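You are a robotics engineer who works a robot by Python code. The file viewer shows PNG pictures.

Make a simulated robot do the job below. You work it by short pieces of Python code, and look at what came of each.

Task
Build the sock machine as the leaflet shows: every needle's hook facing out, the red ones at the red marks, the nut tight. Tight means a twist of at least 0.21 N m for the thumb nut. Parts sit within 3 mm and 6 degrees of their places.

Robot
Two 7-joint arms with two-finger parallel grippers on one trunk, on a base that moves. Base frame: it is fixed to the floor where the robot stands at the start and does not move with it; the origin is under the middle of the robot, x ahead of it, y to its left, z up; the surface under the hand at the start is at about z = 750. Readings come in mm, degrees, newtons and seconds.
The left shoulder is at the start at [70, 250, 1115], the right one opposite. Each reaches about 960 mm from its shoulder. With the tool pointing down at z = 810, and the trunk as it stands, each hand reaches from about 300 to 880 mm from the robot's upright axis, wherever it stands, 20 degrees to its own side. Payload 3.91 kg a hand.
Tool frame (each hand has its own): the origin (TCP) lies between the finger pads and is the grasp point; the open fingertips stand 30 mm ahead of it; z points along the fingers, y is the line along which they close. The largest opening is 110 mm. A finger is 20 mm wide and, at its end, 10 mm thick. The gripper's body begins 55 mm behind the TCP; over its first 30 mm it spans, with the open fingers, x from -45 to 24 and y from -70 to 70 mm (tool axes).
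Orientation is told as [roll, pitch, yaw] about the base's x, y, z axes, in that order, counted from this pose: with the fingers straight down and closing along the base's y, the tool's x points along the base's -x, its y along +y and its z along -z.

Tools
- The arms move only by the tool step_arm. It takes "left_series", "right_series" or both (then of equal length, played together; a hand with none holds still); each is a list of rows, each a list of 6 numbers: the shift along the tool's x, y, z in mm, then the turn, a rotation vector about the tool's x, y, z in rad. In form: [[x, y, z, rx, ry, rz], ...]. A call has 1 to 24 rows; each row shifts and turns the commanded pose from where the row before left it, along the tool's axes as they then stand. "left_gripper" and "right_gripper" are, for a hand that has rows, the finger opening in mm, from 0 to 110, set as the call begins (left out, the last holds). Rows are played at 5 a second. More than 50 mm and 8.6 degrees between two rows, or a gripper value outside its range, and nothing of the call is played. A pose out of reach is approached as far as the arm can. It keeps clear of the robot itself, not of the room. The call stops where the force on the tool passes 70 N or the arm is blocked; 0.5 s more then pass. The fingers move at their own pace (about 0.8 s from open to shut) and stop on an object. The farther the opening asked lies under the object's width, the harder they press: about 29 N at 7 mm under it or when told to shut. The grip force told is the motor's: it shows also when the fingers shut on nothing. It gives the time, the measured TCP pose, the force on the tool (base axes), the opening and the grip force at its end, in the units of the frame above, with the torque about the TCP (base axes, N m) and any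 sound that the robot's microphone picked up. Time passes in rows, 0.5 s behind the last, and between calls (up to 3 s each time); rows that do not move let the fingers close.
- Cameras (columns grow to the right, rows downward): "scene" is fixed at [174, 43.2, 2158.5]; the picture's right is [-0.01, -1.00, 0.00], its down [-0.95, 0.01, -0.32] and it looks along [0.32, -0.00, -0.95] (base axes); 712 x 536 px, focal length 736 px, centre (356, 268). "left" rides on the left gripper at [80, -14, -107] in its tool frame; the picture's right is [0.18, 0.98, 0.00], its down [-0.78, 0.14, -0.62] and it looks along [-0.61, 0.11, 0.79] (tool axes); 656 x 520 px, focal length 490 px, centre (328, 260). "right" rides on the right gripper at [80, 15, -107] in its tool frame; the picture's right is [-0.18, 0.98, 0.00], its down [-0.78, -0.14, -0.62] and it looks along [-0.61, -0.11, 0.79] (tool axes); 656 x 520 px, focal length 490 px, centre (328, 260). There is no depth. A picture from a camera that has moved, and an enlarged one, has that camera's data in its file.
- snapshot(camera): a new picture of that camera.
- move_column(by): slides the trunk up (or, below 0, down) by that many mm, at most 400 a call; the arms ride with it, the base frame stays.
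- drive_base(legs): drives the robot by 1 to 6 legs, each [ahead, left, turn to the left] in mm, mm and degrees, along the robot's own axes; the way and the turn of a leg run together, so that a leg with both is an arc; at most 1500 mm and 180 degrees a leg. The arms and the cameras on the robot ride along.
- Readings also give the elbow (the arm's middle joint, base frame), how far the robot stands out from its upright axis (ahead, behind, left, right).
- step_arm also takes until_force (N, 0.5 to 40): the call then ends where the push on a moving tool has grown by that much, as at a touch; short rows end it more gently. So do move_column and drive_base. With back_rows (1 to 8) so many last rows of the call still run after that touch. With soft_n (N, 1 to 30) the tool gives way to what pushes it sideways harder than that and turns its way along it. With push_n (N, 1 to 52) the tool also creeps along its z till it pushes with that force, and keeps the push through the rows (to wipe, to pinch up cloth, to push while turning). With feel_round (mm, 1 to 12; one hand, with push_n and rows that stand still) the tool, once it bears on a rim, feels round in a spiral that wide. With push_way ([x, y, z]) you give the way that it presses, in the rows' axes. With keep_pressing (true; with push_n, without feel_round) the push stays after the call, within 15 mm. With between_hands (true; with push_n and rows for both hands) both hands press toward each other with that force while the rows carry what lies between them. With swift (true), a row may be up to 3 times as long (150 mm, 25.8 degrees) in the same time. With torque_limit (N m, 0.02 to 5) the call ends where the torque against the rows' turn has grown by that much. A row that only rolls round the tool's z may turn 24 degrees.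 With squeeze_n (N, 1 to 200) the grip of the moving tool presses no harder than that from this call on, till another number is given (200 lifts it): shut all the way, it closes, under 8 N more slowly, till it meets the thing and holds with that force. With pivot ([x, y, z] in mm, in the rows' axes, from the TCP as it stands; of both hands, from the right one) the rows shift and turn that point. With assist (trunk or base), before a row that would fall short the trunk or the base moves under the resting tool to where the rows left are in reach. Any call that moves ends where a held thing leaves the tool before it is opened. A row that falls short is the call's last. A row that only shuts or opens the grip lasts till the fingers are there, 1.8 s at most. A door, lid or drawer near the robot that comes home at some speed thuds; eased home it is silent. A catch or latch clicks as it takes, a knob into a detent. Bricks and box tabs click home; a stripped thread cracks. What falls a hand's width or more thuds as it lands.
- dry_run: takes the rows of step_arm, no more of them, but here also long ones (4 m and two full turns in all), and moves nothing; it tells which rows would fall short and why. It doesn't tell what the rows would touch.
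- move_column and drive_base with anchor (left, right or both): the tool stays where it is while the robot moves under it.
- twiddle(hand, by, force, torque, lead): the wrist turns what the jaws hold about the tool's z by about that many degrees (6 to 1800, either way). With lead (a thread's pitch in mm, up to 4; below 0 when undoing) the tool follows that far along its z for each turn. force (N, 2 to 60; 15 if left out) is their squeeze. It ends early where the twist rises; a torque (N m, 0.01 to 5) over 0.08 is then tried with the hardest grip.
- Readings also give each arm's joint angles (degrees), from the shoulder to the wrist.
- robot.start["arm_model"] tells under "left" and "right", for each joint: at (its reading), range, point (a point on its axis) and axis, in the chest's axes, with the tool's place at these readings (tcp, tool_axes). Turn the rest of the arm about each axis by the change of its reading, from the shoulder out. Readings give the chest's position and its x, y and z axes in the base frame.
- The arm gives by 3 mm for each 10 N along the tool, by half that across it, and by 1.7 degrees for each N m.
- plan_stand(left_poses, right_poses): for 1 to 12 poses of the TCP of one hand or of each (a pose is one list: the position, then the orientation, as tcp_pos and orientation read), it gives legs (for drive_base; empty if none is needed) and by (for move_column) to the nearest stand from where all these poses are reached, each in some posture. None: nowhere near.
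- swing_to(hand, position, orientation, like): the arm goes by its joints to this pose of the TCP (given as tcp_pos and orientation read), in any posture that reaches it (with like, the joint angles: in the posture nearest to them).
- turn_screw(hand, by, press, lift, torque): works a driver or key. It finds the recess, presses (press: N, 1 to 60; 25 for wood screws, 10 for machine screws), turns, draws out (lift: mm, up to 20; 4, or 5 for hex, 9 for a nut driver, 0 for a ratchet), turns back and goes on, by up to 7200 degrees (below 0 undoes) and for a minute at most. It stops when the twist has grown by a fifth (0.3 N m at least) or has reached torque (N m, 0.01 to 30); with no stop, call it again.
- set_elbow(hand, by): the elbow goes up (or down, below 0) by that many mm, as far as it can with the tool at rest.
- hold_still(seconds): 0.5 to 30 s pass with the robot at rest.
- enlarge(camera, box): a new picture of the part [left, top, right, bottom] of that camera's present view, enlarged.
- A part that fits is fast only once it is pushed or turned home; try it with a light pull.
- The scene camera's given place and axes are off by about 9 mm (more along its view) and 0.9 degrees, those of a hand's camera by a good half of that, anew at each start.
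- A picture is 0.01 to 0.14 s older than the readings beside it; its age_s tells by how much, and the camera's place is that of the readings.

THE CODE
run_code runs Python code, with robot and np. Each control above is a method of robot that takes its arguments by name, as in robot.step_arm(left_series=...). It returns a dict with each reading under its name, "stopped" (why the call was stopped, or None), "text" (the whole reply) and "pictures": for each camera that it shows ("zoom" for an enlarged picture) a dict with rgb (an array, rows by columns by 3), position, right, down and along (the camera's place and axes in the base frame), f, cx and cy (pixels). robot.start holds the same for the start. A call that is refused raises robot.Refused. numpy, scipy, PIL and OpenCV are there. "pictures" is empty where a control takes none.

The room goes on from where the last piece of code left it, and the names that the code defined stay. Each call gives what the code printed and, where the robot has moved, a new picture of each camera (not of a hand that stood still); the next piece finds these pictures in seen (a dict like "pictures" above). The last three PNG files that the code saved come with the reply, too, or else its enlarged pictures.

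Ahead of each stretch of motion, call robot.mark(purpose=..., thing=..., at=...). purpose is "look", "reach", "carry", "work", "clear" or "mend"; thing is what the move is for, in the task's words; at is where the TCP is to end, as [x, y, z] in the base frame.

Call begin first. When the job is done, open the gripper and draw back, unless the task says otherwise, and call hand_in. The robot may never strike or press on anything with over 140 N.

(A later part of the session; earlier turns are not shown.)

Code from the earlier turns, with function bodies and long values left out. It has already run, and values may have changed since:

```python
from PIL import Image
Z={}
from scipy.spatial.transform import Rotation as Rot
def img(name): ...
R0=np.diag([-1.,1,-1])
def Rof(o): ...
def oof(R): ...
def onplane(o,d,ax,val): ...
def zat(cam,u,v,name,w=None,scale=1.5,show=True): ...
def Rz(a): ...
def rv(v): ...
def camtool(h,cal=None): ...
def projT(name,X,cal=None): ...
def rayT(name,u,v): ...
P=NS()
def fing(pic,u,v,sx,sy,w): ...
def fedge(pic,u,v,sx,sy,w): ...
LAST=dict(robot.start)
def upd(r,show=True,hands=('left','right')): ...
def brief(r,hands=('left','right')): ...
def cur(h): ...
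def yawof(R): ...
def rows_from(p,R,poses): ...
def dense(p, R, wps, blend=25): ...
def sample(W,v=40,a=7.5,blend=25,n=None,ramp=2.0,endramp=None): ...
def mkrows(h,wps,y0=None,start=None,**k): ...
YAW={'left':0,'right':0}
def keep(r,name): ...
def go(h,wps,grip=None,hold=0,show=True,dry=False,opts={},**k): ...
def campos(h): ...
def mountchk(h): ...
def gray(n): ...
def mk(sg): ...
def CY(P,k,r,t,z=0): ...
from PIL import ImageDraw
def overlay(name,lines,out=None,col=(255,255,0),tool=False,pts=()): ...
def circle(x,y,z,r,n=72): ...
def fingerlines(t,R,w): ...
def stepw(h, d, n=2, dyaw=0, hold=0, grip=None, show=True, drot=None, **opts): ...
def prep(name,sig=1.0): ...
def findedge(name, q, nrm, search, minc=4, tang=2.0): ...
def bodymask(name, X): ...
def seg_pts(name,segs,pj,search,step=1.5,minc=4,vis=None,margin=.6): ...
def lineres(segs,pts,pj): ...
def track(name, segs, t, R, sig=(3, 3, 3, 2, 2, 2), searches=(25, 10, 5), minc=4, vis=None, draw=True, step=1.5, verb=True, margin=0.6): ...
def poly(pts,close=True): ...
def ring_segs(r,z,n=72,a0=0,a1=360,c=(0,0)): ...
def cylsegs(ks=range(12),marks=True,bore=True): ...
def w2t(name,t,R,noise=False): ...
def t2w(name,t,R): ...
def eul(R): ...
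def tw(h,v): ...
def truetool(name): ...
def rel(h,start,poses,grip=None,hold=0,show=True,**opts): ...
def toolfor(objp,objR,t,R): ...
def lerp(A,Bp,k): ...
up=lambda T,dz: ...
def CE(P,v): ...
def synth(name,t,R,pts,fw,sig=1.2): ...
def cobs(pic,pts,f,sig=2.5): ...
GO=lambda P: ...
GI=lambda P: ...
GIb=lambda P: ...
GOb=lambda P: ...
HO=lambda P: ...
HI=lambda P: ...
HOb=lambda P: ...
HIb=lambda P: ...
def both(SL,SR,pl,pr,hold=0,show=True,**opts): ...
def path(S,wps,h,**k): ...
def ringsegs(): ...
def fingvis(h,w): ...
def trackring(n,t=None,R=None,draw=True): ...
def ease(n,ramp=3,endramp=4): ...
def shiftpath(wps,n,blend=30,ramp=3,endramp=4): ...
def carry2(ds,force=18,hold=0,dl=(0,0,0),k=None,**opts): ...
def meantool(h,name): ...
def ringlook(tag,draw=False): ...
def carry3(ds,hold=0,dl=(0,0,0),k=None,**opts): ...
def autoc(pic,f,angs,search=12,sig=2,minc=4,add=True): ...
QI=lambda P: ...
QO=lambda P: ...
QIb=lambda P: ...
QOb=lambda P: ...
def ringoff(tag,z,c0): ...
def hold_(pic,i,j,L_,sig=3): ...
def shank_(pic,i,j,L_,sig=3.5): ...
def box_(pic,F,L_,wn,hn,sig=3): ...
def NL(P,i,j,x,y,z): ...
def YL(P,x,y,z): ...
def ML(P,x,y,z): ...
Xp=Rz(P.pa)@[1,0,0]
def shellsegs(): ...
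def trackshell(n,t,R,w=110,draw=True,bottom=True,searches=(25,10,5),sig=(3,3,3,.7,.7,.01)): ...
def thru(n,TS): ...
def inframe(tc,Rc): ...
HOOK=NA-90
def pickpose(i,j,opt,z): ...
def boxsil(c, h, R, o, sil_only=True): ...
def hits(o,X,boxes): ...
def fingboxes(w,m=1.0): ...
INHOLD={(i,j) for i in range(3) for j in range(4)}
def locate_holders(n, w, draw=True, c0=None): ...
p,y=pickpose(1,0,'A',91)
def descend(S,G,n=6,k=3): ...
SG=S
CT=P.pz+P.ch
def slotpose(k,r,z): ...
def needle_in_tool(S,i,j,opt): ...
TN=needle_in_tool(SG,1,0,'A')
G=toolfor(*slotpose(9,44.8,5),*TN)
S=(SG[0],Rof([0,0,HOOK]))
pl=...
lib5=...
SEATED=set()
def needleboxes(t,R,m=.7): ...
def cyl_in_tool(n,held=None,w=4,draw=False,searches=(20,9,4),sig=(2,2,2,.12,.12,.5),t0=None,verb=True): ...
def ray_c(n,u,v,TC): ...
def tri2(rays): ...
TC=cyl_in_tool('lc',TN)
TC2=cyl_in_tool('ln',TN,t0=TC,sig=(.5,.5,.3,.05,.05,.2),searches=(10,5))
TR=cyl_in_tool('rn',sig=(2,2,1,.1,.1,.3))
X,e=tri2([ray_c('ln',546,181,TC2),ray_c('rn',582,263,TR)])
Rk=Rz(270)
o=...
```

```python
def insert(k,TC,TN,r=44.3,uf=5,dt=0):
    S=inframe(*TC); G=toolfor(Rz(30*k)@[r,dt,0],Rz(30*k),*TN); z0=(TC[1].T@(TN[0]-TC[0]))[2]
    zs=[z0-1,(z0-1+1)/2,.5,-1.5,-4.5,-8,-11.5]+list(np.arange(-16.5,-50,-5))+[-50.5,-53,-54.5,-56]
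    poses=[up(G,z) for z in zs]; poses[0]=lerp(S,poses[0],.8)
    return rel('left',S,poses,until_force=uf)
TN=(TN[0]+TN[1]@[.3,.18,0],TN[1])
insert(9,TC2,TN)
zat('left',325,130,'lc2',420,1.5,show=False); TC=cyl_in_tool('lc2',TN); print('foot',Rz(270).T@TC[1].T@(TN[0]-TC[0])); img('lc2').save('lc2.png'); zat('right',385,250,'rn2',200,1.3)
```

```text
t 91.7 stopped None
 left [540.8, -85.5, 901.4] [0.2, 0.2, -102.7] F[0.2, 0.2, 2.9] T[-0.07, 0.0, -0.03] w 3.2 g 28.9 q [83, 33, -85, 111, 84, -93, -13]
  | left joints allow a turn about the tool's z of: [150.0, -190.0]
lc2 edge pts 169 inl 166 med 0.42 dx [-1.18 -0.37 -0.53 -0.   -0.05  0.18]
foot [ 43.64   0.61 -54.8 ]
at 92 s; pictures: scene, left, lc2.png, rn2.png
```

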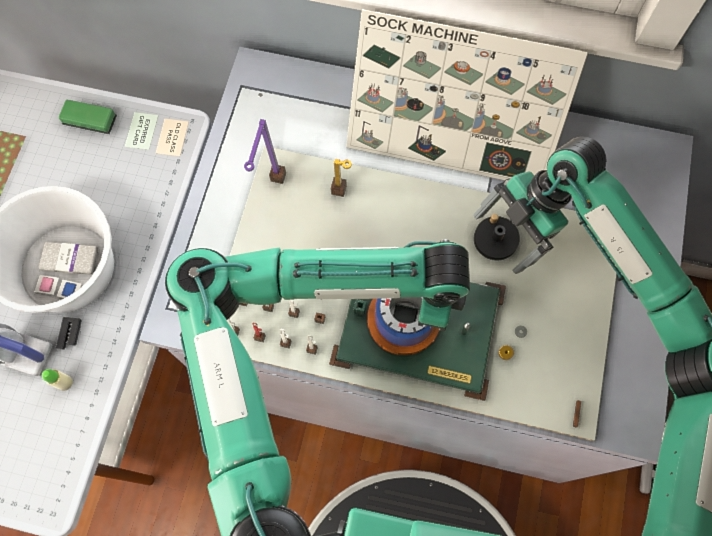

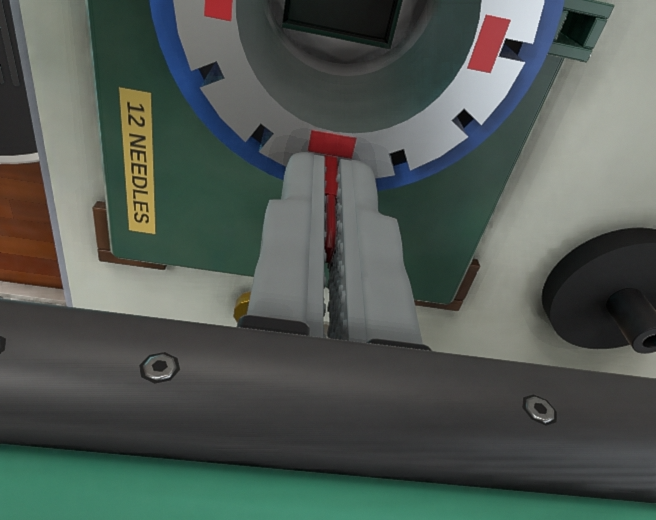

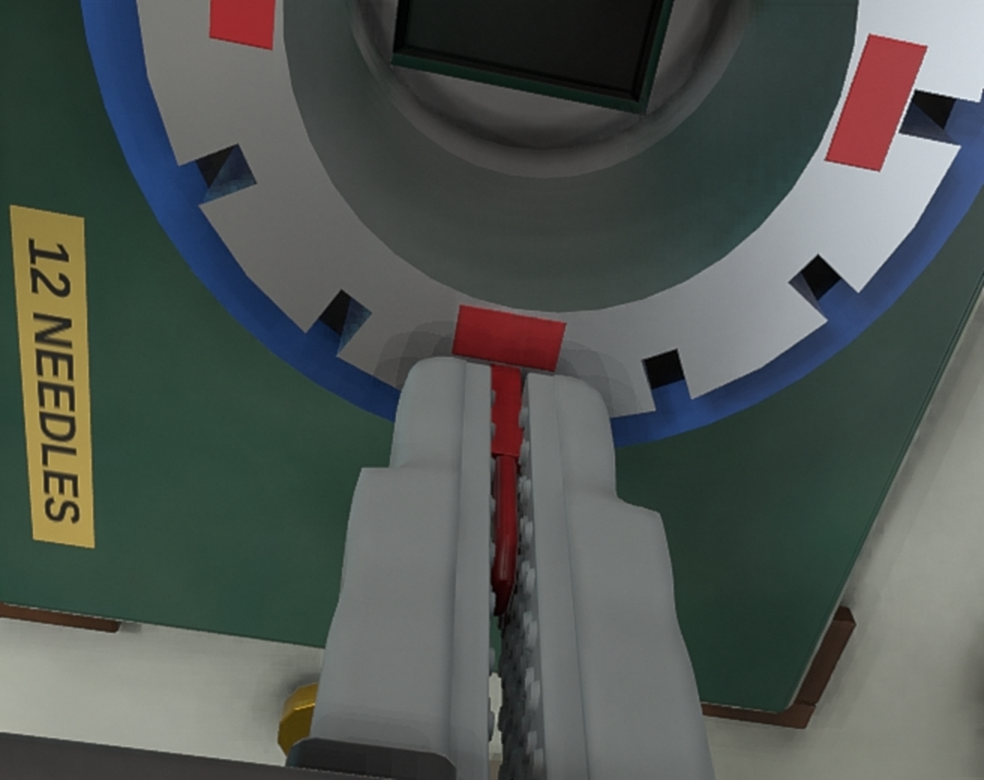

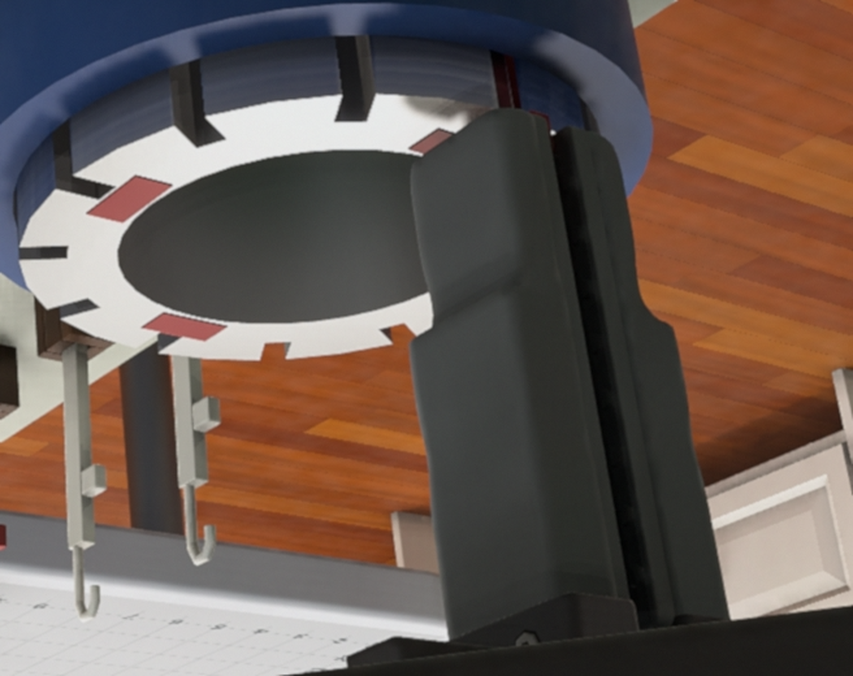

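```python
lib6=r'''
from scipy.ndimage import uniform_filter1d
def tiny(): Image.new('RGB',(8,8)).save('x.png')
def sheet(names,out='sheet.png',h=420):
    ims=[img(n) if isinstance(n,str) else n for n in names]; ims=[i.resize((int(i.width*h/i.height),h),Image.LANCZOS) for i in ims]
    S=Image.new('RGB',(sum(i.width for i in ims),h)); x=0
    for i in ims: S.paste(i,(x,0)); x+=i.width
    S.save(out)
def mastclear(poses):
    A,Bm=ML(P,-P.me-9,0,P.mH)[:2],ML(P,0,0,P.mH)[:2]; m=1e9
    for p,R in poses:
        for v,r in(((80,-14,0),28),((0,0,0),58),((0,50,0),28),((0,-50,0),28),((-30,0,0),25)):
            q=(p+R@v)[:2]; s=np.clip(np.dot(q-A,Bm-A)/np.dot(Bm-A,Bm-A),0,1); m=min(m,np.linalg.norm(q-A-s*(Bm-A))-r)
    return m
def pickyaw(opt): return HOOK if opt=='A' else HOOK+180
def go_hover(i,j,opt,thing,S,relw):
    # let go of the seated needle, rise, and go over the next one
    p,y=pickpose(i,j,opt,91); hv=p+Xp*1.0+[0,0,49]
    robot.mark(purpose='clear',thing=HELD[0],at=[float(x) for x in (S[0]+[0,0,55]).round()])
    y0=YAW['left']; R=Rof([0,0,oof(S[1])[2]]); pl=[(S[0],R)]+[(S[0]+[0,0,z],R) for z in(5,17,34)]
    d=(hv-S[0])*[1,1,0]; e=d/np.linalg.norm(d); far=min(np.linalg.norm(d)-25,max(0,np.dot(np.array([P.ex,P.ey,0])-S[0],e))+85)
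    Lt=np.linalg.norm(d); k=far/Lt
    pl+=path(pl[-1],[(S[0]+[0,0,57],y0),(S[0]+e*far+[0,0,57],y0+(y-y0)*k),(hv+[0,0,14],y),(hv,y)],'left',v=32,a=8.3,blend=[10,30,12],ramp=1.2,endramp=4)
    assert mastclear(pl)>15,mastclear(pl)
    return pl,(S[0],R),p,y
def run_rows(S,pl,grip=None,cut=None,**o):
    if len(pl)<=24: return rel('left',S,pl,grip=grip,**o)
    cut=cut or len(pl)-24; rel('left',S,pl[:cut],grip=grip,**o); return rel('left',pl[cut-1],pl[cut:],**o)
def fetch(i,j,opt,thing,S,relw):
    pl,S0,p,y=go_hover(i,j,opt,thing,S,relw); print('rows',len(pl))
    robot.mark(purpose='reach',thing=thing,at=[float(x) for x in p.round()])
    r=run_rows(S0,pl,grip=relw); YAW['left']=y; assert not r['stopped']
    zat('left',325,110,'lh',400,1.8,show=False); S=locate_holders('lh',relw,draw=False); print('hover off',S[0]-p,oof(S[1]))
    assert np.abs((S[0]-p)[:2]).max()<5 and abs(S[0][2]-p[2]-49)<4
    G=(p+Xp*.3,Rof([0,0,y])); r=rel('left',S,descend(S,G,7,3),grip=None if relw>=18 else 19); assert not r['stopped'] and np.abs(r['left_wrist_force']).max()<3
    zat('left',325,130,'lg',400,1.8,show=False); S=locate_holders('lg',19,draw=False); print('grip off',S[0]-p,oof(S[1]))
    assert np.abs(S[0]-p).max()<2.2
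    return S
def carry_needle(i,j,opt,k,thing,SG):
    TN=needle_in_tool(SG,i,j,opt); TN=(TN[0]+[0,.15,0],TN[1]); G=toolfor(*slotpose(k,44.5,5),*TN); o=oof(G[1]); y0=pickyaw(opt)
    y=o[2]+360*np.round((-88-o[2])/360)
    robot.mark(purpose='carry',thing=thing,at=[float(x) for x in (G[0]-[0,0,59]).round()])
    A,Bq=SG[0][:2],G[0][:2]; hi=False
    for s in SEATED:
        q=slotpose(s,47,0)[0][:2]; t=np.clip(np.dot(q-A,Bq-A)/np.dot(Bq-A,Bq-A),0,1); hi|=np.linalg.norm(q-A-t*(Bq-A))<32
    zt=1016 if hi else 977; R=Rof([0,0,y0]); S=(SG[0],R)
    pl=[S]+[(S[0]+[0,0,z],R) for z in(4,14,30)]; d=(G[0]-S[0])*[1,1,0]; L=np.linalg.norm(d); e=d/L; th=y-y0; base=S[0]*[1,1,0]
    f0=.25 if abs(th)>100 else .1; f1=.93 if hi else 1
    wp=[(base+[0,0,975],y0+th*f0)]
    if hi: wp+=[(base+e*min(45,L*.3)+[0,0,zt],y0+th*(f0+(f1-f0)*min(45/L,.3)))]
    wp+=[(G[0]*[1,1,0]+[0,0,zt],y0+th*f1,o[:2]),(G[0],y,o[:2])]
    pl+=path(pl[-1],wp,'left',v=31,a=8.3,blend=[22,25,12] if hi else [25,12],ramp=.8,endramp=5)
    assert mastclear(pl)>15,mastclear(pl)
    print('rows',len(pl),'yaw',y0,y,'high',hi)
    r=run_rows(S,pl,grip=0,cut=7 if len(pl)<=31 else None); YAW['left']=y; INHOLD.discard((i,j)); HELD[0]=thing
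    assert not r['stopped'] and 2.4<r['left_gripper_width']<4.2
    return TN
def needlesegs(opt):
    s=-1 if opt=='A' else 1; z1=50 if opt=='A' else 38
    sy=-1 if opt=='A' else 1
    return [((s*3.5,-2,1.1),(s*3.5,2,1.1)),((s*3.5,-2*sy,2),(s*3.5,-2*sy,z1)),((-s*3.5,2*sy,2),(-s*3.5,2*sy,z1-12)),((s*3.5,2*sy,2),(s*3.5,2*sy,z1-4))]
def measure(k,opt,TN):
    zat('left',325,110,'lc',420,1.8,show=False); TC=cyl_in_tool('lc',TN)
    zat('left',328,118 if opt=='A' else 135,'ln',130,1.5,show=False); TC=cyl_in_tool('ln',TN,t0=TC,sig=(.4,.4,.2,.04,.04,.1),searches=(8,4))
    sg=needlesegs(opt); sg=[sg[0]]*4+sg[1:]
    T=track('ln',sg,*TN,sig=(.7,.5,.1,.3,.05,.05),searches=(14,8,4),minc=2,draw=False,step=1.0,margin=.4)
    Rk=Rz(30*k); foot=Rk.T@TC[1].T@(T[0]-TC[0]); print('foot in slot frame',foot,'tilt',eul(Rk.T@TC[1].T@T[1]),'needle shift in hand',T[0]-TN[0])
    im=img('ln'); d=ImageDraw.Draw(im)
    for a,b in sg: d.line([tuple(q) for q in projT('ln',np.array([a,b],float)@T[1].T+T[0])-.5],fill=(0,255,0))
    for a,b in cylsegs([k],False,False): d.line([tuple(q) for q in projT('ln',np.array([a,b])@TC[1].T+TC[0])-.5],fill=(255,255,0))
    q=w2t('r22cyl',slotpose(k,44,12)[0],np.eye(3))[0]; ct,cR=camtool('right'); c=(q-ct)@cR
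    zat('right',328+489.5*c[0]/c[2],260+489.5*c[1]/c[2],'rn',120,1.5,show=False)
    TR=cyl_in_tool('rn',t0=TRC[0],sig=(.7,.7,.7,.05,.05,.2),searches=(14,6),verb=False)
    im2=img('rn'); d=ImageDraw.Draw(im2); Rn=TR[1]@TC[1].T@T[1]; tn=TR[0]+TR[1]@TC[1].T@(T[0]-TC[0])
    for a,b in boxsil(tn+Rn@[0,0,21.1],(3.5,2,20),Rn,ct): d.line([tuple(q) for q in projT('rn',np.array([a,b]))-.5],fill=(0,255,0))
    return TC,T,foot,[im,im2]
def seat(k,TC,T):
    r=insert(k,TC,T)
    zat('left',325,130,'lc2',420,1.5,show=False); TC=cyl_in_tool('lc2',T); foot=Rz(30*k).T@TC[1].T@(T[0]-TC[0]); print('seated foot',foot)
    S=inframe(*TC); Rc=Rz(P.ea); return (np.array([P.ex,P.ey,CT])+Rc@S[0],Rc@S[1]),foot
'''
open('lib6.py','w').write(lib6); exec(lib6)
HELD=['red needle']; TRC=[TR]; SEATED.add(9)
Sx=inframe(*TC); SS=(np.array([P.ex,P.ey,CT])+Rz(P.ea)@Sx[0],Rz(P.ea)@Sx[1]); YAW['left']=-103
SG=fetch(2,1,'A','red needle',SS,19)
TN=carry_needle(2,1,'A',0,'red needle',SG)
TC,T,foot,ims=measure(0,'A',TN); sheet(ims,h=520)
```

```text
rows 16
t 95.5 stopped None
 left [629.3, 155.8, 901.1] [-0.3, 0.4, -103.7] F[0.4, -0.2, -0.7] T[0.0, 0.01, -0.02] w 19.3 g 0.0 q [80, 62, -82, 108, 85, -92, -46]
  | left joints allow a turn about the tool's z of: [120.0, -220.0]
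lh edge pts 184 inl 183 med 0.31 dx [-0.57  0.55  0.18 -0.11 -0.12 -0.08]
hover off [ 3.08 -0.94 48.33] [  -0.33    0.59 -103.73]
t 97.3 stopped None
 left [625.8, 156.7, 853.6] [0.2, 0.1, -103.3] F[-0.1, 0.2, 0.0] T[-0.02, -0.02, 0.02] w 19.3 g 0.2 q [77, 62, -84, 108, 82, -86, -46]
  | left joints allow a turn about the tool's z of: [120.0, -220.0]
lg edge pts 183 inl 172 med 0.32 dx [-0.6  -0.59 -0.32 -0.23 -0.09 -0.06]
grip off [-0.79 -0.28 -0.48] [   0.17    0.1  -103.24]
rows 20 yaw -103.26261956545757 -12.947634806841748 high False
t 101.9 stopped None
 left [598.9, -49.7, 961.7] [-0.2, -0.1, -13.1] F[0.0, 0.5, 0.2] T[-0.01, 0.0, -0.04] w 3.2 g 28.5 q [88, 37, -82, 105, 90, -97, 67]
  | left joints allow a turn about the tool's z of: [230.0, -100.0]
lc edge pts 139 inl 136 med 0.36 dx [-0.7  -1.79 -0.23 -0.01  0.02  0.28]
ln edge pts 48 inl 45 med 0.65 dx [ 0.02 -0.07  0.06  0.01 -0.   -0.12]
ln edge pts 144 inl 143 med 0.29 dx [ 0.43 -0.02 -0.03 -0.15 -0.02 -0.02]
foot in slot frame [44.32  0.56  7.03] tilt [-0.07 -0.22 -0.01] needle shift in hand [ 0.43 -0.02 -0.03]
at 102 s; pictures: scene, left, sheet.png
```

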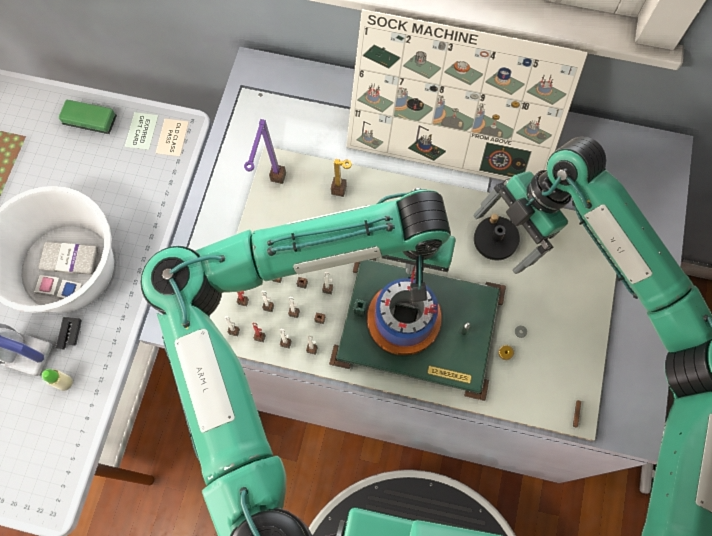

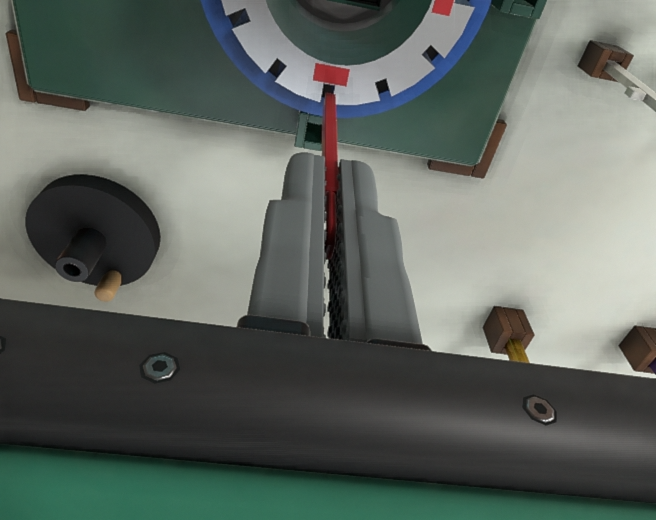

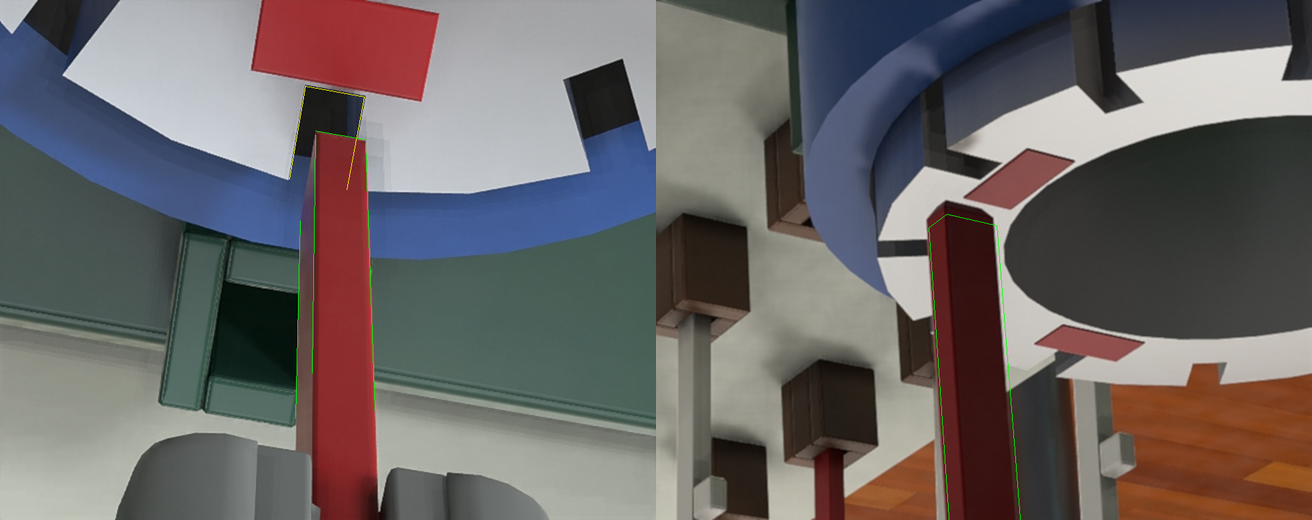

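```python
def blendT(T,TN): return (T[0]+[(TN[0][0]-T[0][0])*.6,0,0],T[1])
SS,foot=seat(0,TC,blendT(T,TN)); assert foot[2]<-53; SEATED.add(0)
SG=fetch(0,2,'B','red needle',SS,19)
sheet(['lh','lg'],h=520)
```

```text
t 105.7 stopped None
 left [599.5, -51.5, 901.1] [-0.3, -0.2, -13.2] F[-0.3, 1.1, 4.4] T[0.0, 0.01, 0.03] w 3.2 g 29.2 q [83, 37, -85, 105, 85, -92, 66]
  | left joints allow a turn about the tool's z of: [230.0, -100.0]
lc2 edge pts 175 inl 169 med 0.49 dx [ 0.08 -1.54  0.41 -0.01  0.02  0.21]
seated foot [ 45.02  -0.45 -53.69]
rows 18
t 110.3 stopped None
 left [516.9, 233.7, 898.5] [0.1, 0.0, 77.0] F[0.6, -0.2, -0.3] T[-0.01, 0.01, 0.03] w 19.4 g 0.1 q [77, 82, -81, 126, 86, -88, 133]
  | left joints allow a turn about the tool's z of: [300.0, -40.0]
lh edge pts 155 inl 152 med 0.29 dx [ 1.16  0.76 -0.88 -0.15 -0.04 -0.03]
hover off [-0.64 -1.01 45.73] [-0.11  0.22 76.96]
t 112.0 stopped None
 left [518.4, 235.2, 853.6] [0.1, 0.1, 77.0] F[-0.7, 0.1, -0.1] T[0.01, -0.03, -0.01] w 19.4 g 0.1 q [77, 82, -88, 125, 82, -82, 133]
  | left joints allow a turn about the tool's z of: [300.0, -40.0]
lg edge pts 159 inl 146 med 0.33 dx [ 0.88 -0.21  0.36 -0.25 -0.04 -0.03]
grip off [0.4  1.31 0.82] [-0.19  0.32 76.78]
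at 112 s; pictures: scene, left, sheet.png
```

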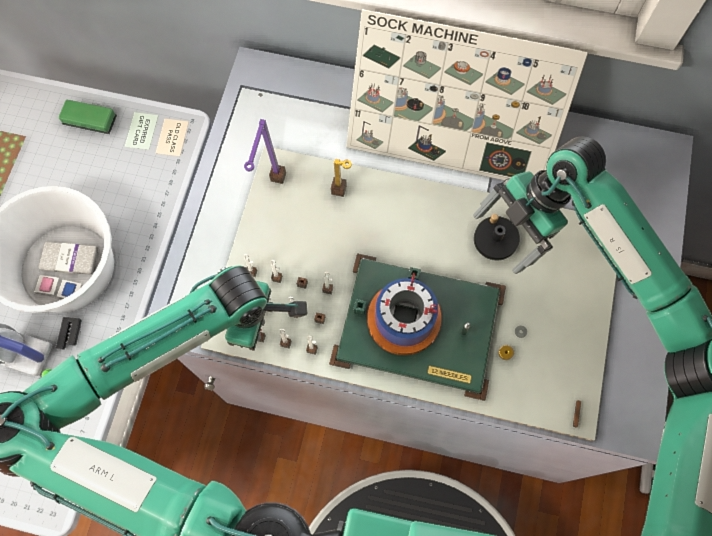

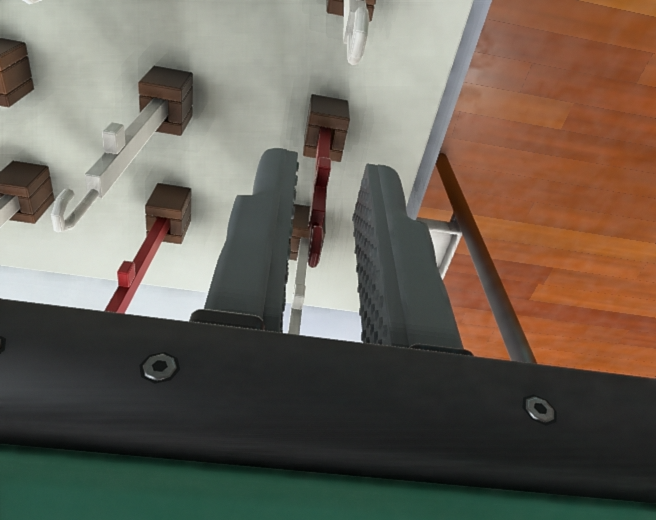

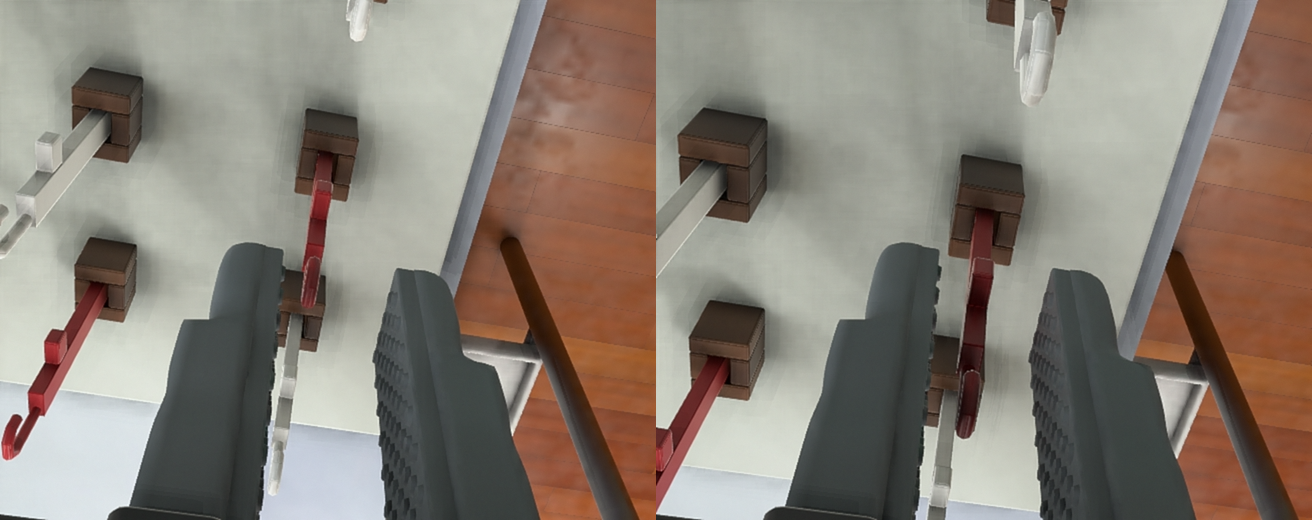

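```python
print(LAST['left_elbow'])
TN=carry_needle(0,2,'B',3,'red needle',SG)
TC,T,foot,ims=measure(3,'B',TN); sheet(ims,h=520)
```

```text
[293.1, 528.3, 1100.4]
rows 29 yaw 76.73738043454243 -102.9476348068417 high False
t 114.3 stopped None
 left [518.6, 234.8, 931.9] [0.3, -0.1, 52.3] F[-0.2, -0.2, 0.0] T[-0.02, -0.01, 0.0] w 3.3 g 28.9 q [83, 82, -81, 126, 90, -92, 108]
  | left joints allow a turn about the tool's z of: [280.0, -60.0]
t 119.2 stopped None
 left [561.0, 6.1, 960.7] [-0.2, 0.3, -103.1] F[-0.1, 0.4, 0.1] T[0.02, 0.02, 0.03] w 3.3 g 28.9 q [85, 46, -78, 115, 90, -99, -22]
  | left joints allow a turn about the tool's z of: [150.0, -190.0]
lc edge pts 164 inl 161 med 0.29 dx [-2.15  0.25 -0.61  0.01 -0.12  0.22]
ln edge pts 61 inl 43 med 1.29 dx [ 0.11 -0.03  0.06 -0.    0.    0.07]
ln edge pts 107 inl 105 med 0.22 dx [-0.23 -0.02 -0.03 -0.11 -0.01 -0.03]
foot in slot frame [43.84 -0.16  5.07] tilt [0.04 0.01 0.18] needle shift in hand [-0.23 -0.02 -0.03]
at 119 s; pictures: scene, left, sheet.png
```

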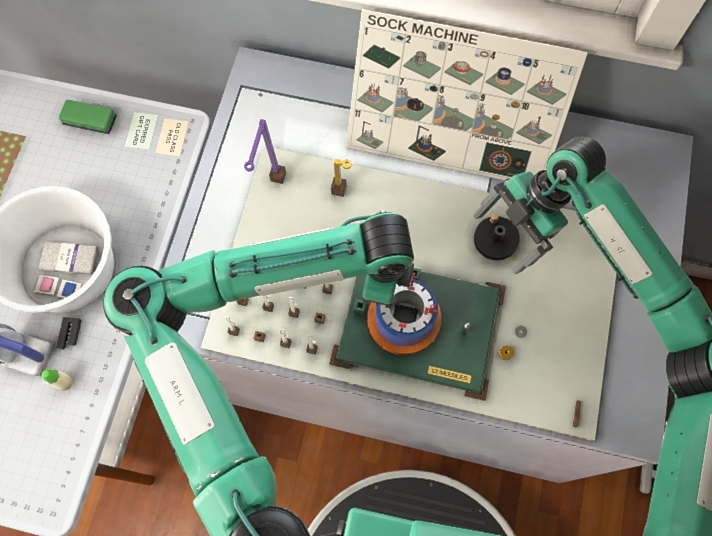

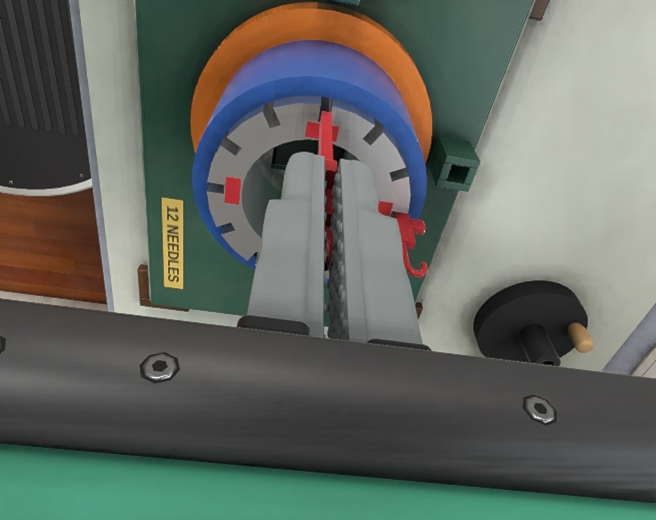

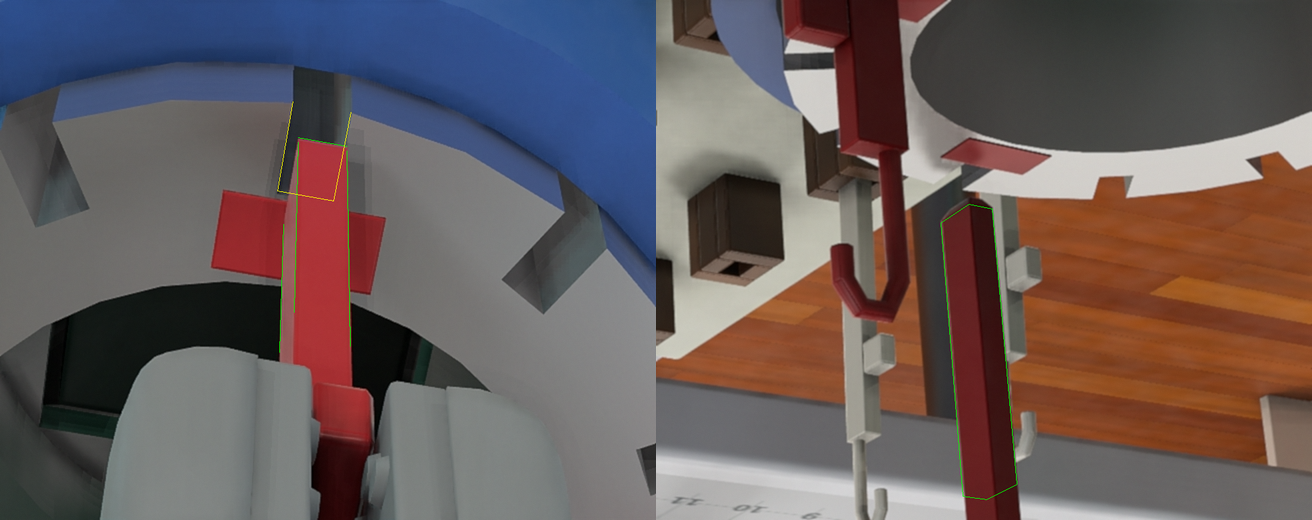

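```python
SS,foot=seat(3,TC,blendT(T,TN)); assert foot[2]<-53; SEATED.add(3)
SG=fetch(1,3,'A','red needle',SS,19)
TN=carry_needle(1,3,'A',6,'red needle',SG)
TC,T,foot,ims=measure(6,'A',TN); sheet(ims,h=480)
```

```text
t 123.7 stopped stopped in row 18 (left hand): the force on the tool changed by as much as was asked; the commanded pose now lies on the row's line, as far along as the tool got
 left [562.0, 7.0, 901.6] [-0.2, 0.2, -103.1] F[0.4, -0.4, -0.1] T[0.01, -0.02, 0.0] w 3.3 g 28.9 q [81, 46, -82, 115, 84, -94, -22]
  | left joints allow a turn about the tool's z of: [150.0, -190.0]
  | stopped in row 18 (left hand): the force on the tool changed by as much as was asked; the commanded pose now lies on the row's line, as far along as the tool got
lc2 edge pts 84 inl 82 med 0.42 dx [-0.59  0.2  -1.28 -0.03 -0.06  0.37]
seated foot [ 45.21   0.58 -54.47]
rows 16
t 127.5 stopped None
 left [593.9, 268.9, 903.2] [-0.3, 0.7, -103.6] F[0.0, 1.3, -0.5] T[0.01, 0.0, -0.01] w 19.0 g 0.0 q [77, 78, -78, 112, 87, -90, -58]
  | left joints allow a turn about the tool's z of: [110.0, -230.0]
lh edge pts 329 inl 327 med 0.37 dx [ 0.46  0.02  1.33 -0.05 -0.17 -0.04]
hover off [ 3.25 -2.21 50.2 ] [  -0.42    0.87 -103.61]
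t 129.4 stopped None
 left [589.5, 271.2, 853.9] [0.1, -0.2, -103.7] F[-0.5, 0.7, -0.1] T[0.0, -0.04, -0.03] w 19.0 g 0.1 q [72, 78, -81, 112, 83, -83, -58]
  | left joints allow a turn about the tool's z of: [110.0, -230.0]
lg edge pts 317 inl 303 med 0.38 dx [ 0.21  0.71  0.79 -0.02 -0.23 -0.  ]
grip off [-0.49 -0.31  0.59] [   0.04    0.07 -103.59]
rows 20 yaw -103.26261956545757 -192.94763480684173 high False
t 134.0 stopped None
 left [502.7, -27.4, 962.8] [0.5, 0.5, 166.8] F[-0.6, -0.1, -0.1] T[0.0, 0.01, 0.02] w 3.1 g 28.7 q [85, 42, -78, 123, 91, -99, -101]
  | left joints allow a turn about the tool's z of: [70.0, -270.0]
lc edge pts 127 inl 124 med 0.4 dx [-0.1   1.69 -1.67 -0.01  0.04  0.31]
ln edge pts 46 inl 46 med 0.78 dx [ 0.07 -0.04  0.05  0.01 -0.   -0.05]
ln edge pts 144 inl 142 med 0.17 dx [ 0.01 -0.04 -0.04 -0.11 -0.01 -0.  ]
foot in slot frame [43.84 -0.33  7.21] tilt [0.55 0.25 0.05] needle shift in hand [ 0.01 -0.04 -0.04]
at 134 s; pictures: scene, left, sheet.png
```

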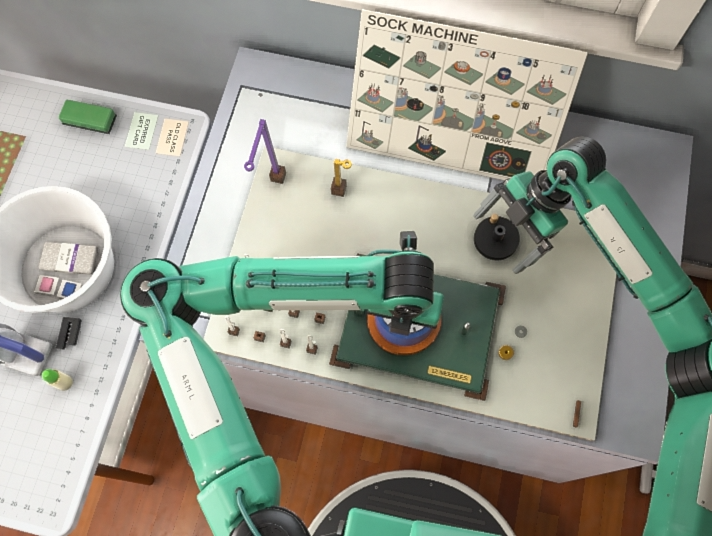

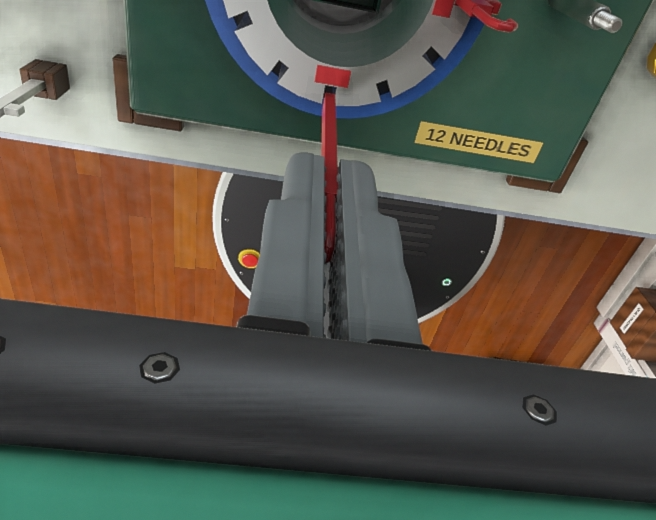

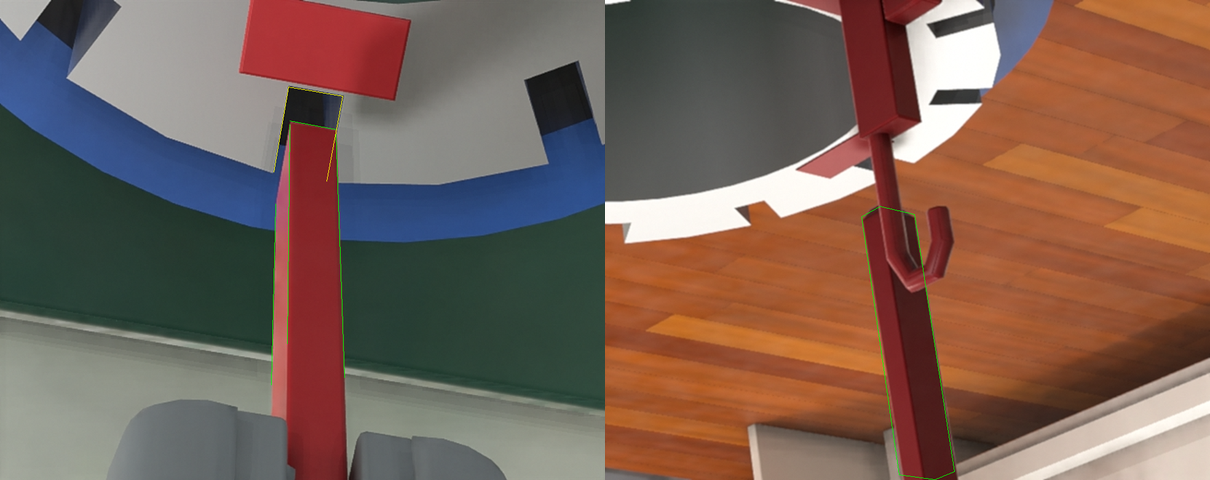

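```python
def insert(k,TC,TN,r=44.35,uf=5,dt=0):
    S=inframe(*TC); z0=(TC[1].T@(TN[0]-TC[0]))[2]; Rnow=TC[1].T@TN[1]; Rk=Rz(30*k)
    zs=[z0-1,(z0-1+1)/2,.5,-1.5,-4.5,-8,-11.5]+list(np.arange(-16.5,-50,-5))+[-50.5,-53,-54.5,-55.7]
    poses=[]
    for z in zs:
        Rn=lerp((np.zeros(3),Rnow),(np.zeros(3),Rk),float(np.clip((-z-3)/25,0,1)))[1]; poses.append(toolfor(Rk@[r,dt,0]+[0,0,z],Rn,*TN))
    poses[0]=lerp(S,poses[0],.8)
    return rel('left',S,poses,until_force=uf)
SS,foot=seat(6,TC,blendT(T,TN)); assert foot[2]<-53; SEATED.add(6)
SG=fetch(2,3,'A','white needle',SS,19)
TN=carry_needle(2,3,'A',2,'white needle',SG)
TC,T,foot,ims=measure(2,'A',TN); sheet(ims,h=480)
```

```text
t 138.0 stopped None
 left [504.1, -29.6, 901.6] [0.1, 0.2, 166.9] F[-1.0, -0.1, 2.1] T[0.0, 0.02, -0.04] w 3.1 g 29.0 q [79, 42, -82, 122, 83, -95, -102]
  | left joints allow a turn about the tool's z of: [70.0, -270.0]
lc2 edge pts 157 inl 154 med 0.44 dx [-0.56  0.49 -1.26 -0.01 -0.01  0.2 ]
seated foot [ 44.22  -0.05 -55.17]
rows 18
t 142.3 stopped None
 left [651.6, 255.1, 903.0] [0.2, 0.1, -103.6] F[-0.2, -0.1, 0.3] T[0.01, -0.01, -0.01] w 19.0 g 0.1 q [78, 70, -78, 102, 86, -91, -61]
  | left joints allow a turn about the tool's z of: [110.0, -230.0]
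lh edge pts 233 inl 229 med 0.29 dx [ 0.1   0.21 -0.09 -0.2  -0.05 -0.11]
hover off [ 2.51 -1.31 49.05] [  -0.06    0.23 -103.63]
t 143.9 stopped None
 left [650.1, 257.8, 852.9] [0.1, 0.0, -103.1] F[-0.2, -0.4, -0.1] T[0.02, -0.01, -0.01] w 19.0 g 0.1 q [73, 70, -80, 101, 83, -85, -61]
  | left joints allow a turn about the tool's z of: [110.0, -230.0]
lg edge pts 219 inl 207 med 0.26 dx [-0.6  -0.15 -0.75 -0.22 -0.07 -0.11]
grip off [-0.31 -0.06 -0.43] [  -0.13    0.25 -103.21]
rows 25 yaw -103.26261956545757 47.05236519315825 high True
t 146.0 stopped None
 left [649.9, 258.9, 942.4] [0.1, -0.2, -78.4] F[-0.6, -0.2, 0.1] T[0.01, 0.0, -0.01] w 3.3 g 29.5 q [82, 71, -77, 102, 88, -95, -36]
  | left joints allow a turn about the tool's z of: [130.0, -200.0]
t 149.9 stopped None
 left [582.5, -2.3, 960.0] [-0.5, 0.4, 47.2] F[0.0, -0.2, 0.1] T[-0.01, -0.02, 0.02] w 3.3 g 28.9 q [86, 44, -79, 111, 90, -98, 126]
  | left joints allow a turn about the tool's z of: [290.0, -40.0]
lc edge pts 131 inl 125 med 0.38 dx [ 1.76 -0.37  0.53  0.01  0.03  0.3 ]
ln edge pts 27 inl 22 med 0.4 dx [ 0.05 -0.02  0.1  -0.    0.    0.  ]
ln edge pts 144 inl 142 med 0.19 dx [-0.41 -0.05 -0.07 -0.06 -0.02  0.05]
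foot in slot frame [45.29  0.5   5.18] tilt [-0.29  0.2   0.42] needle shift in hand [-0.41 -0.05 -0.07]
at 150 s; pictures: scene, left, sheet.png
```

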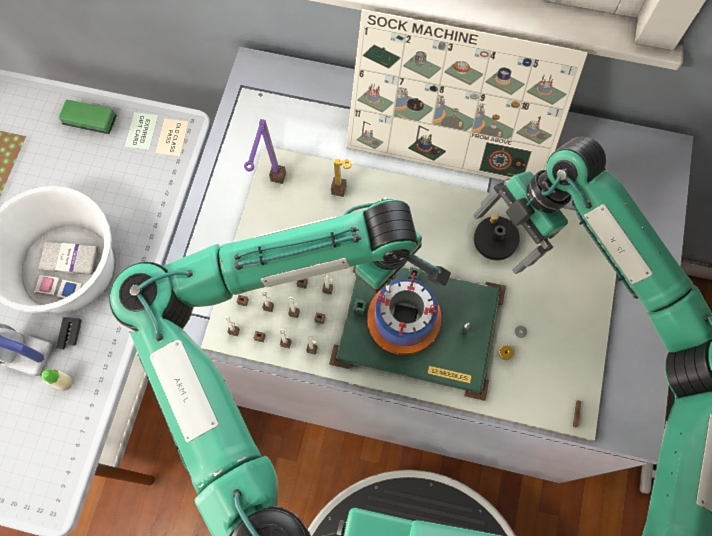

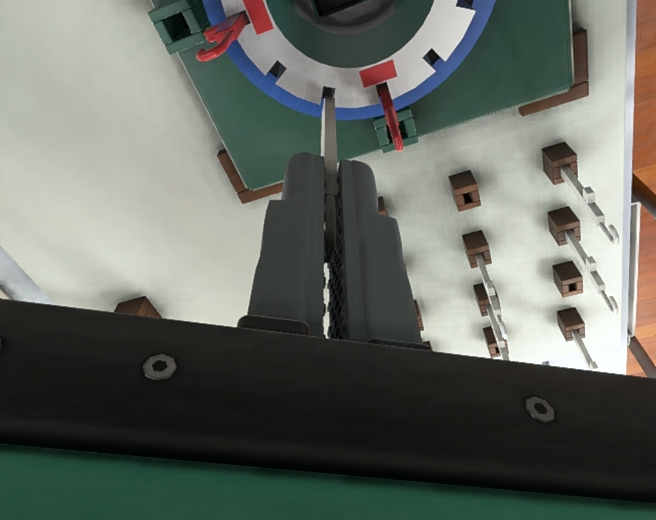

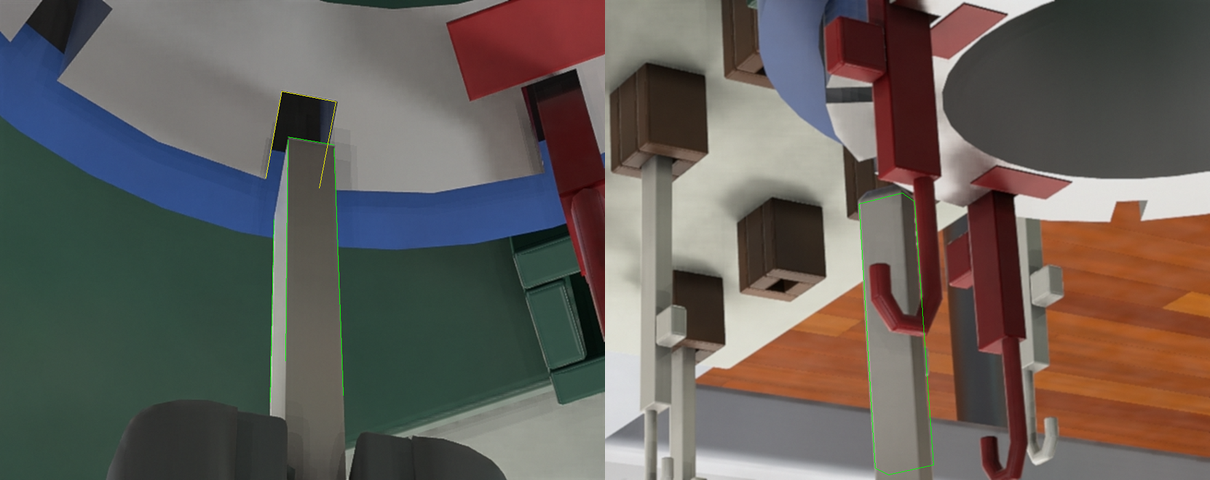

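```python
P['ea']=-13.2
SS,foot=seat(2,TC,blendT(T,TN)); zat('left',370,190,'ls',220,1.3); assert foot[2]<-53; SEATED.add(2)
```

```text
t 153.7 stopped None
 left [584.8, -4.0, 900.1] [0.0, 0.2, 46.6] F[0.0, 0.6, 2.4] T[0.03, 0.0, 0.03] w 3.3 g 28.9 q [82, 44, -83, 111, 85, -93, 125]
  | left joints allow a turn about the tool's z of: [290.0, -50.0]
lc2 edge pts 138 inl 135 med 0.49 dx [ 0.44 -0.16  0.62  0.02  0.05  0.11]
seated foot [ 45.18   0.47 -54.22]
at 154 s; pictures: scene, left, ls.png
```

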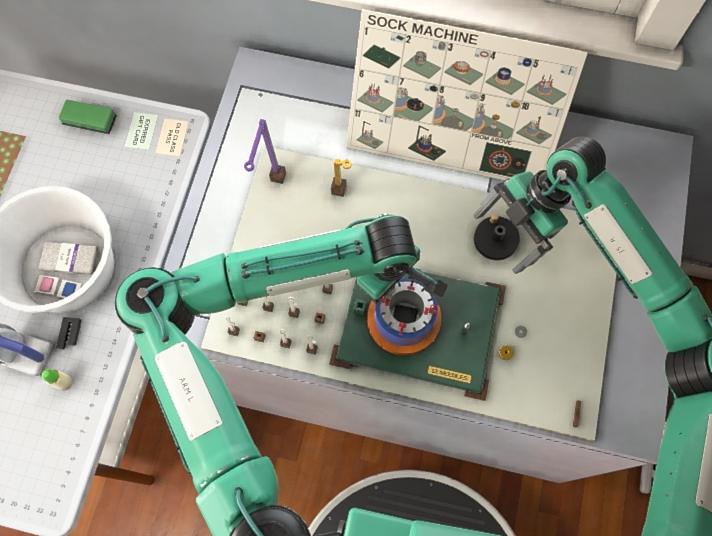

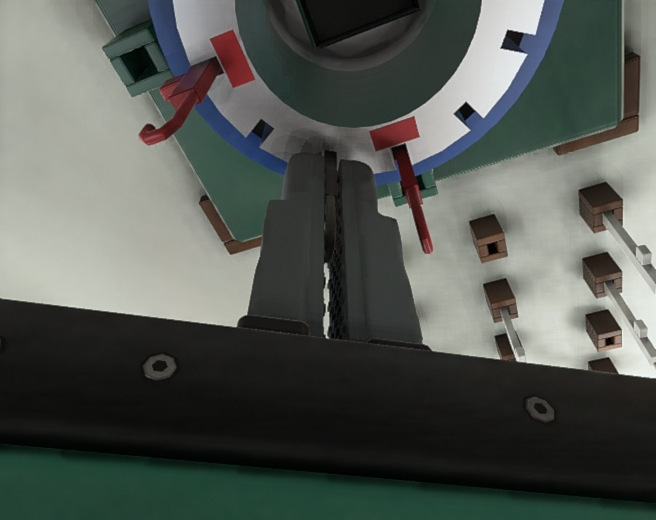

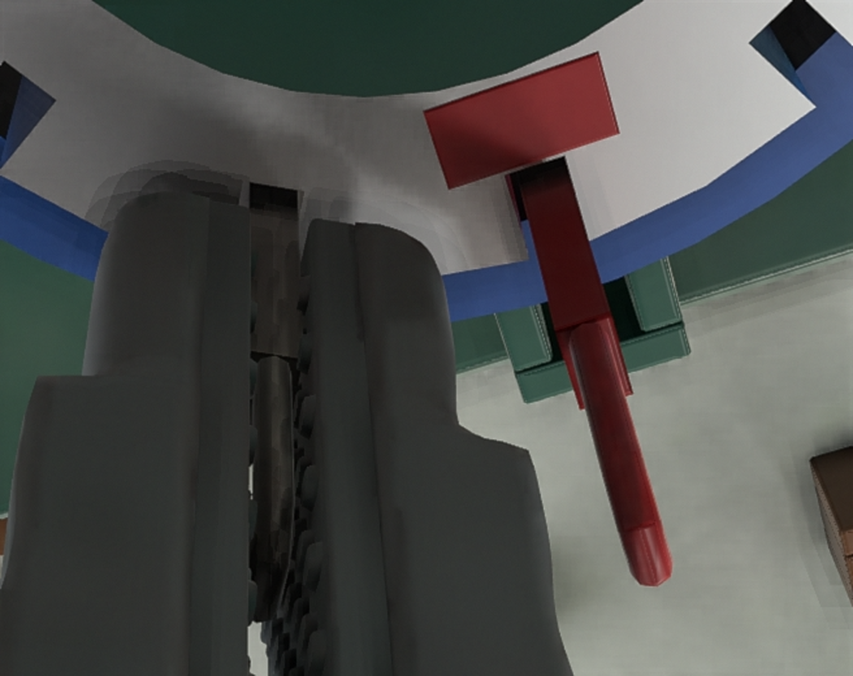

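```python
SG=fetch(0,3,'B','white needle',SS,8)
print(LAST['left_elbow'])
TN=carry_needle(0,3,'B',4,'white needle',SG)
TC,T,foot,ims=measure(4,'B',TN); sheet(ims,h=480)
```

```text
rows 17
t 157.7 stopped None
 left [531.1, 284.5, 901.1] [0.1, -0.2, 76.6] F[-0.3, 0.7, 0.1] T[-0.01, -0.05, 0.0] w 8.5 g 0.1 q [79, 87, -82, 122, 88, -88, 124]
  | left joints allow a turn about the tool's z of: [290.0, -40.0]
lh edge pts 134 inl 123 med 0.3 dx [ 1.14 -0.28 -1.34 -0.16  0.06 -0.05]
hover off [ 0.93 -1.33 47.84] [-0.14 -0.15 76.5 ]
t 159.5 stopped None
 left [530.2, 286.4, 855.2] [0.2, 0.0, 77.0] F[-0.1, 0.4, 0.1] T[0.0, 0.02, -0.01] w 19.4 g 0.0 q [74, 86, -85, 121, 83, -81, 124]
  | left joints allow a turn about the tool's z of: [290.0, -40.0]
lg edge pts 156 inl 140 med 0.36 dx [ 1.23 -0.73 -0.05 -0.23  0.13  0.08]
grip off [-0.24  0.2   0.62] [-0.08 -0.19 77.  ]
[263.1, 537.2, 1105.2]
rows 25 yaw 76.73738043454243 -73.2 high True
t 161.5 stopped None
 left [530.2, 286.3, 944.0] [0.1, 0.3, 52.1] F[-0.4, 1.0, -0.6] T[0.01, -0.01, -0.02] w 3.0 g 28.9 q [80, 87, -77, 122, 92, -93, 99]
  | left joints allow a turn about the tool's z of: [270.0, -70.0]
t 165.4 stopped None
 left [540.1, 7.9, 961.3] [0.0, -0.6, -73.1] F[0.4, 0.3, -0.7] T[0.02, 0.01, -0.01] w 3.0 g 28.6 q [85, 47, -77, 119, 91, -99, 11]
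  | left joints allow a turn about the tool's z of: [180.0, -160.0]
lc edge pts 102 inl 102 med 0.21 dx [-1.24 -0.1   0.93  0.03 -0.03 -0.91]
ln edge pts 41 inl 34 med 0.8 dx [-0.02 -0.17  0.14 -0.02 -0.01  0.22]
ln edge pts 98 inl 97 med 0.24 dx [ 0.02 -0.36  0.05  0.14  0.   -0.03]
foot in slot frame [43.67 -2.68  5.2 ] tilt [ 0.3   0.18 -0.49] needle shift in hand [ 0.02 -0.36  0.05]
at 165 s; pictures: scene, left, sheet.png
```

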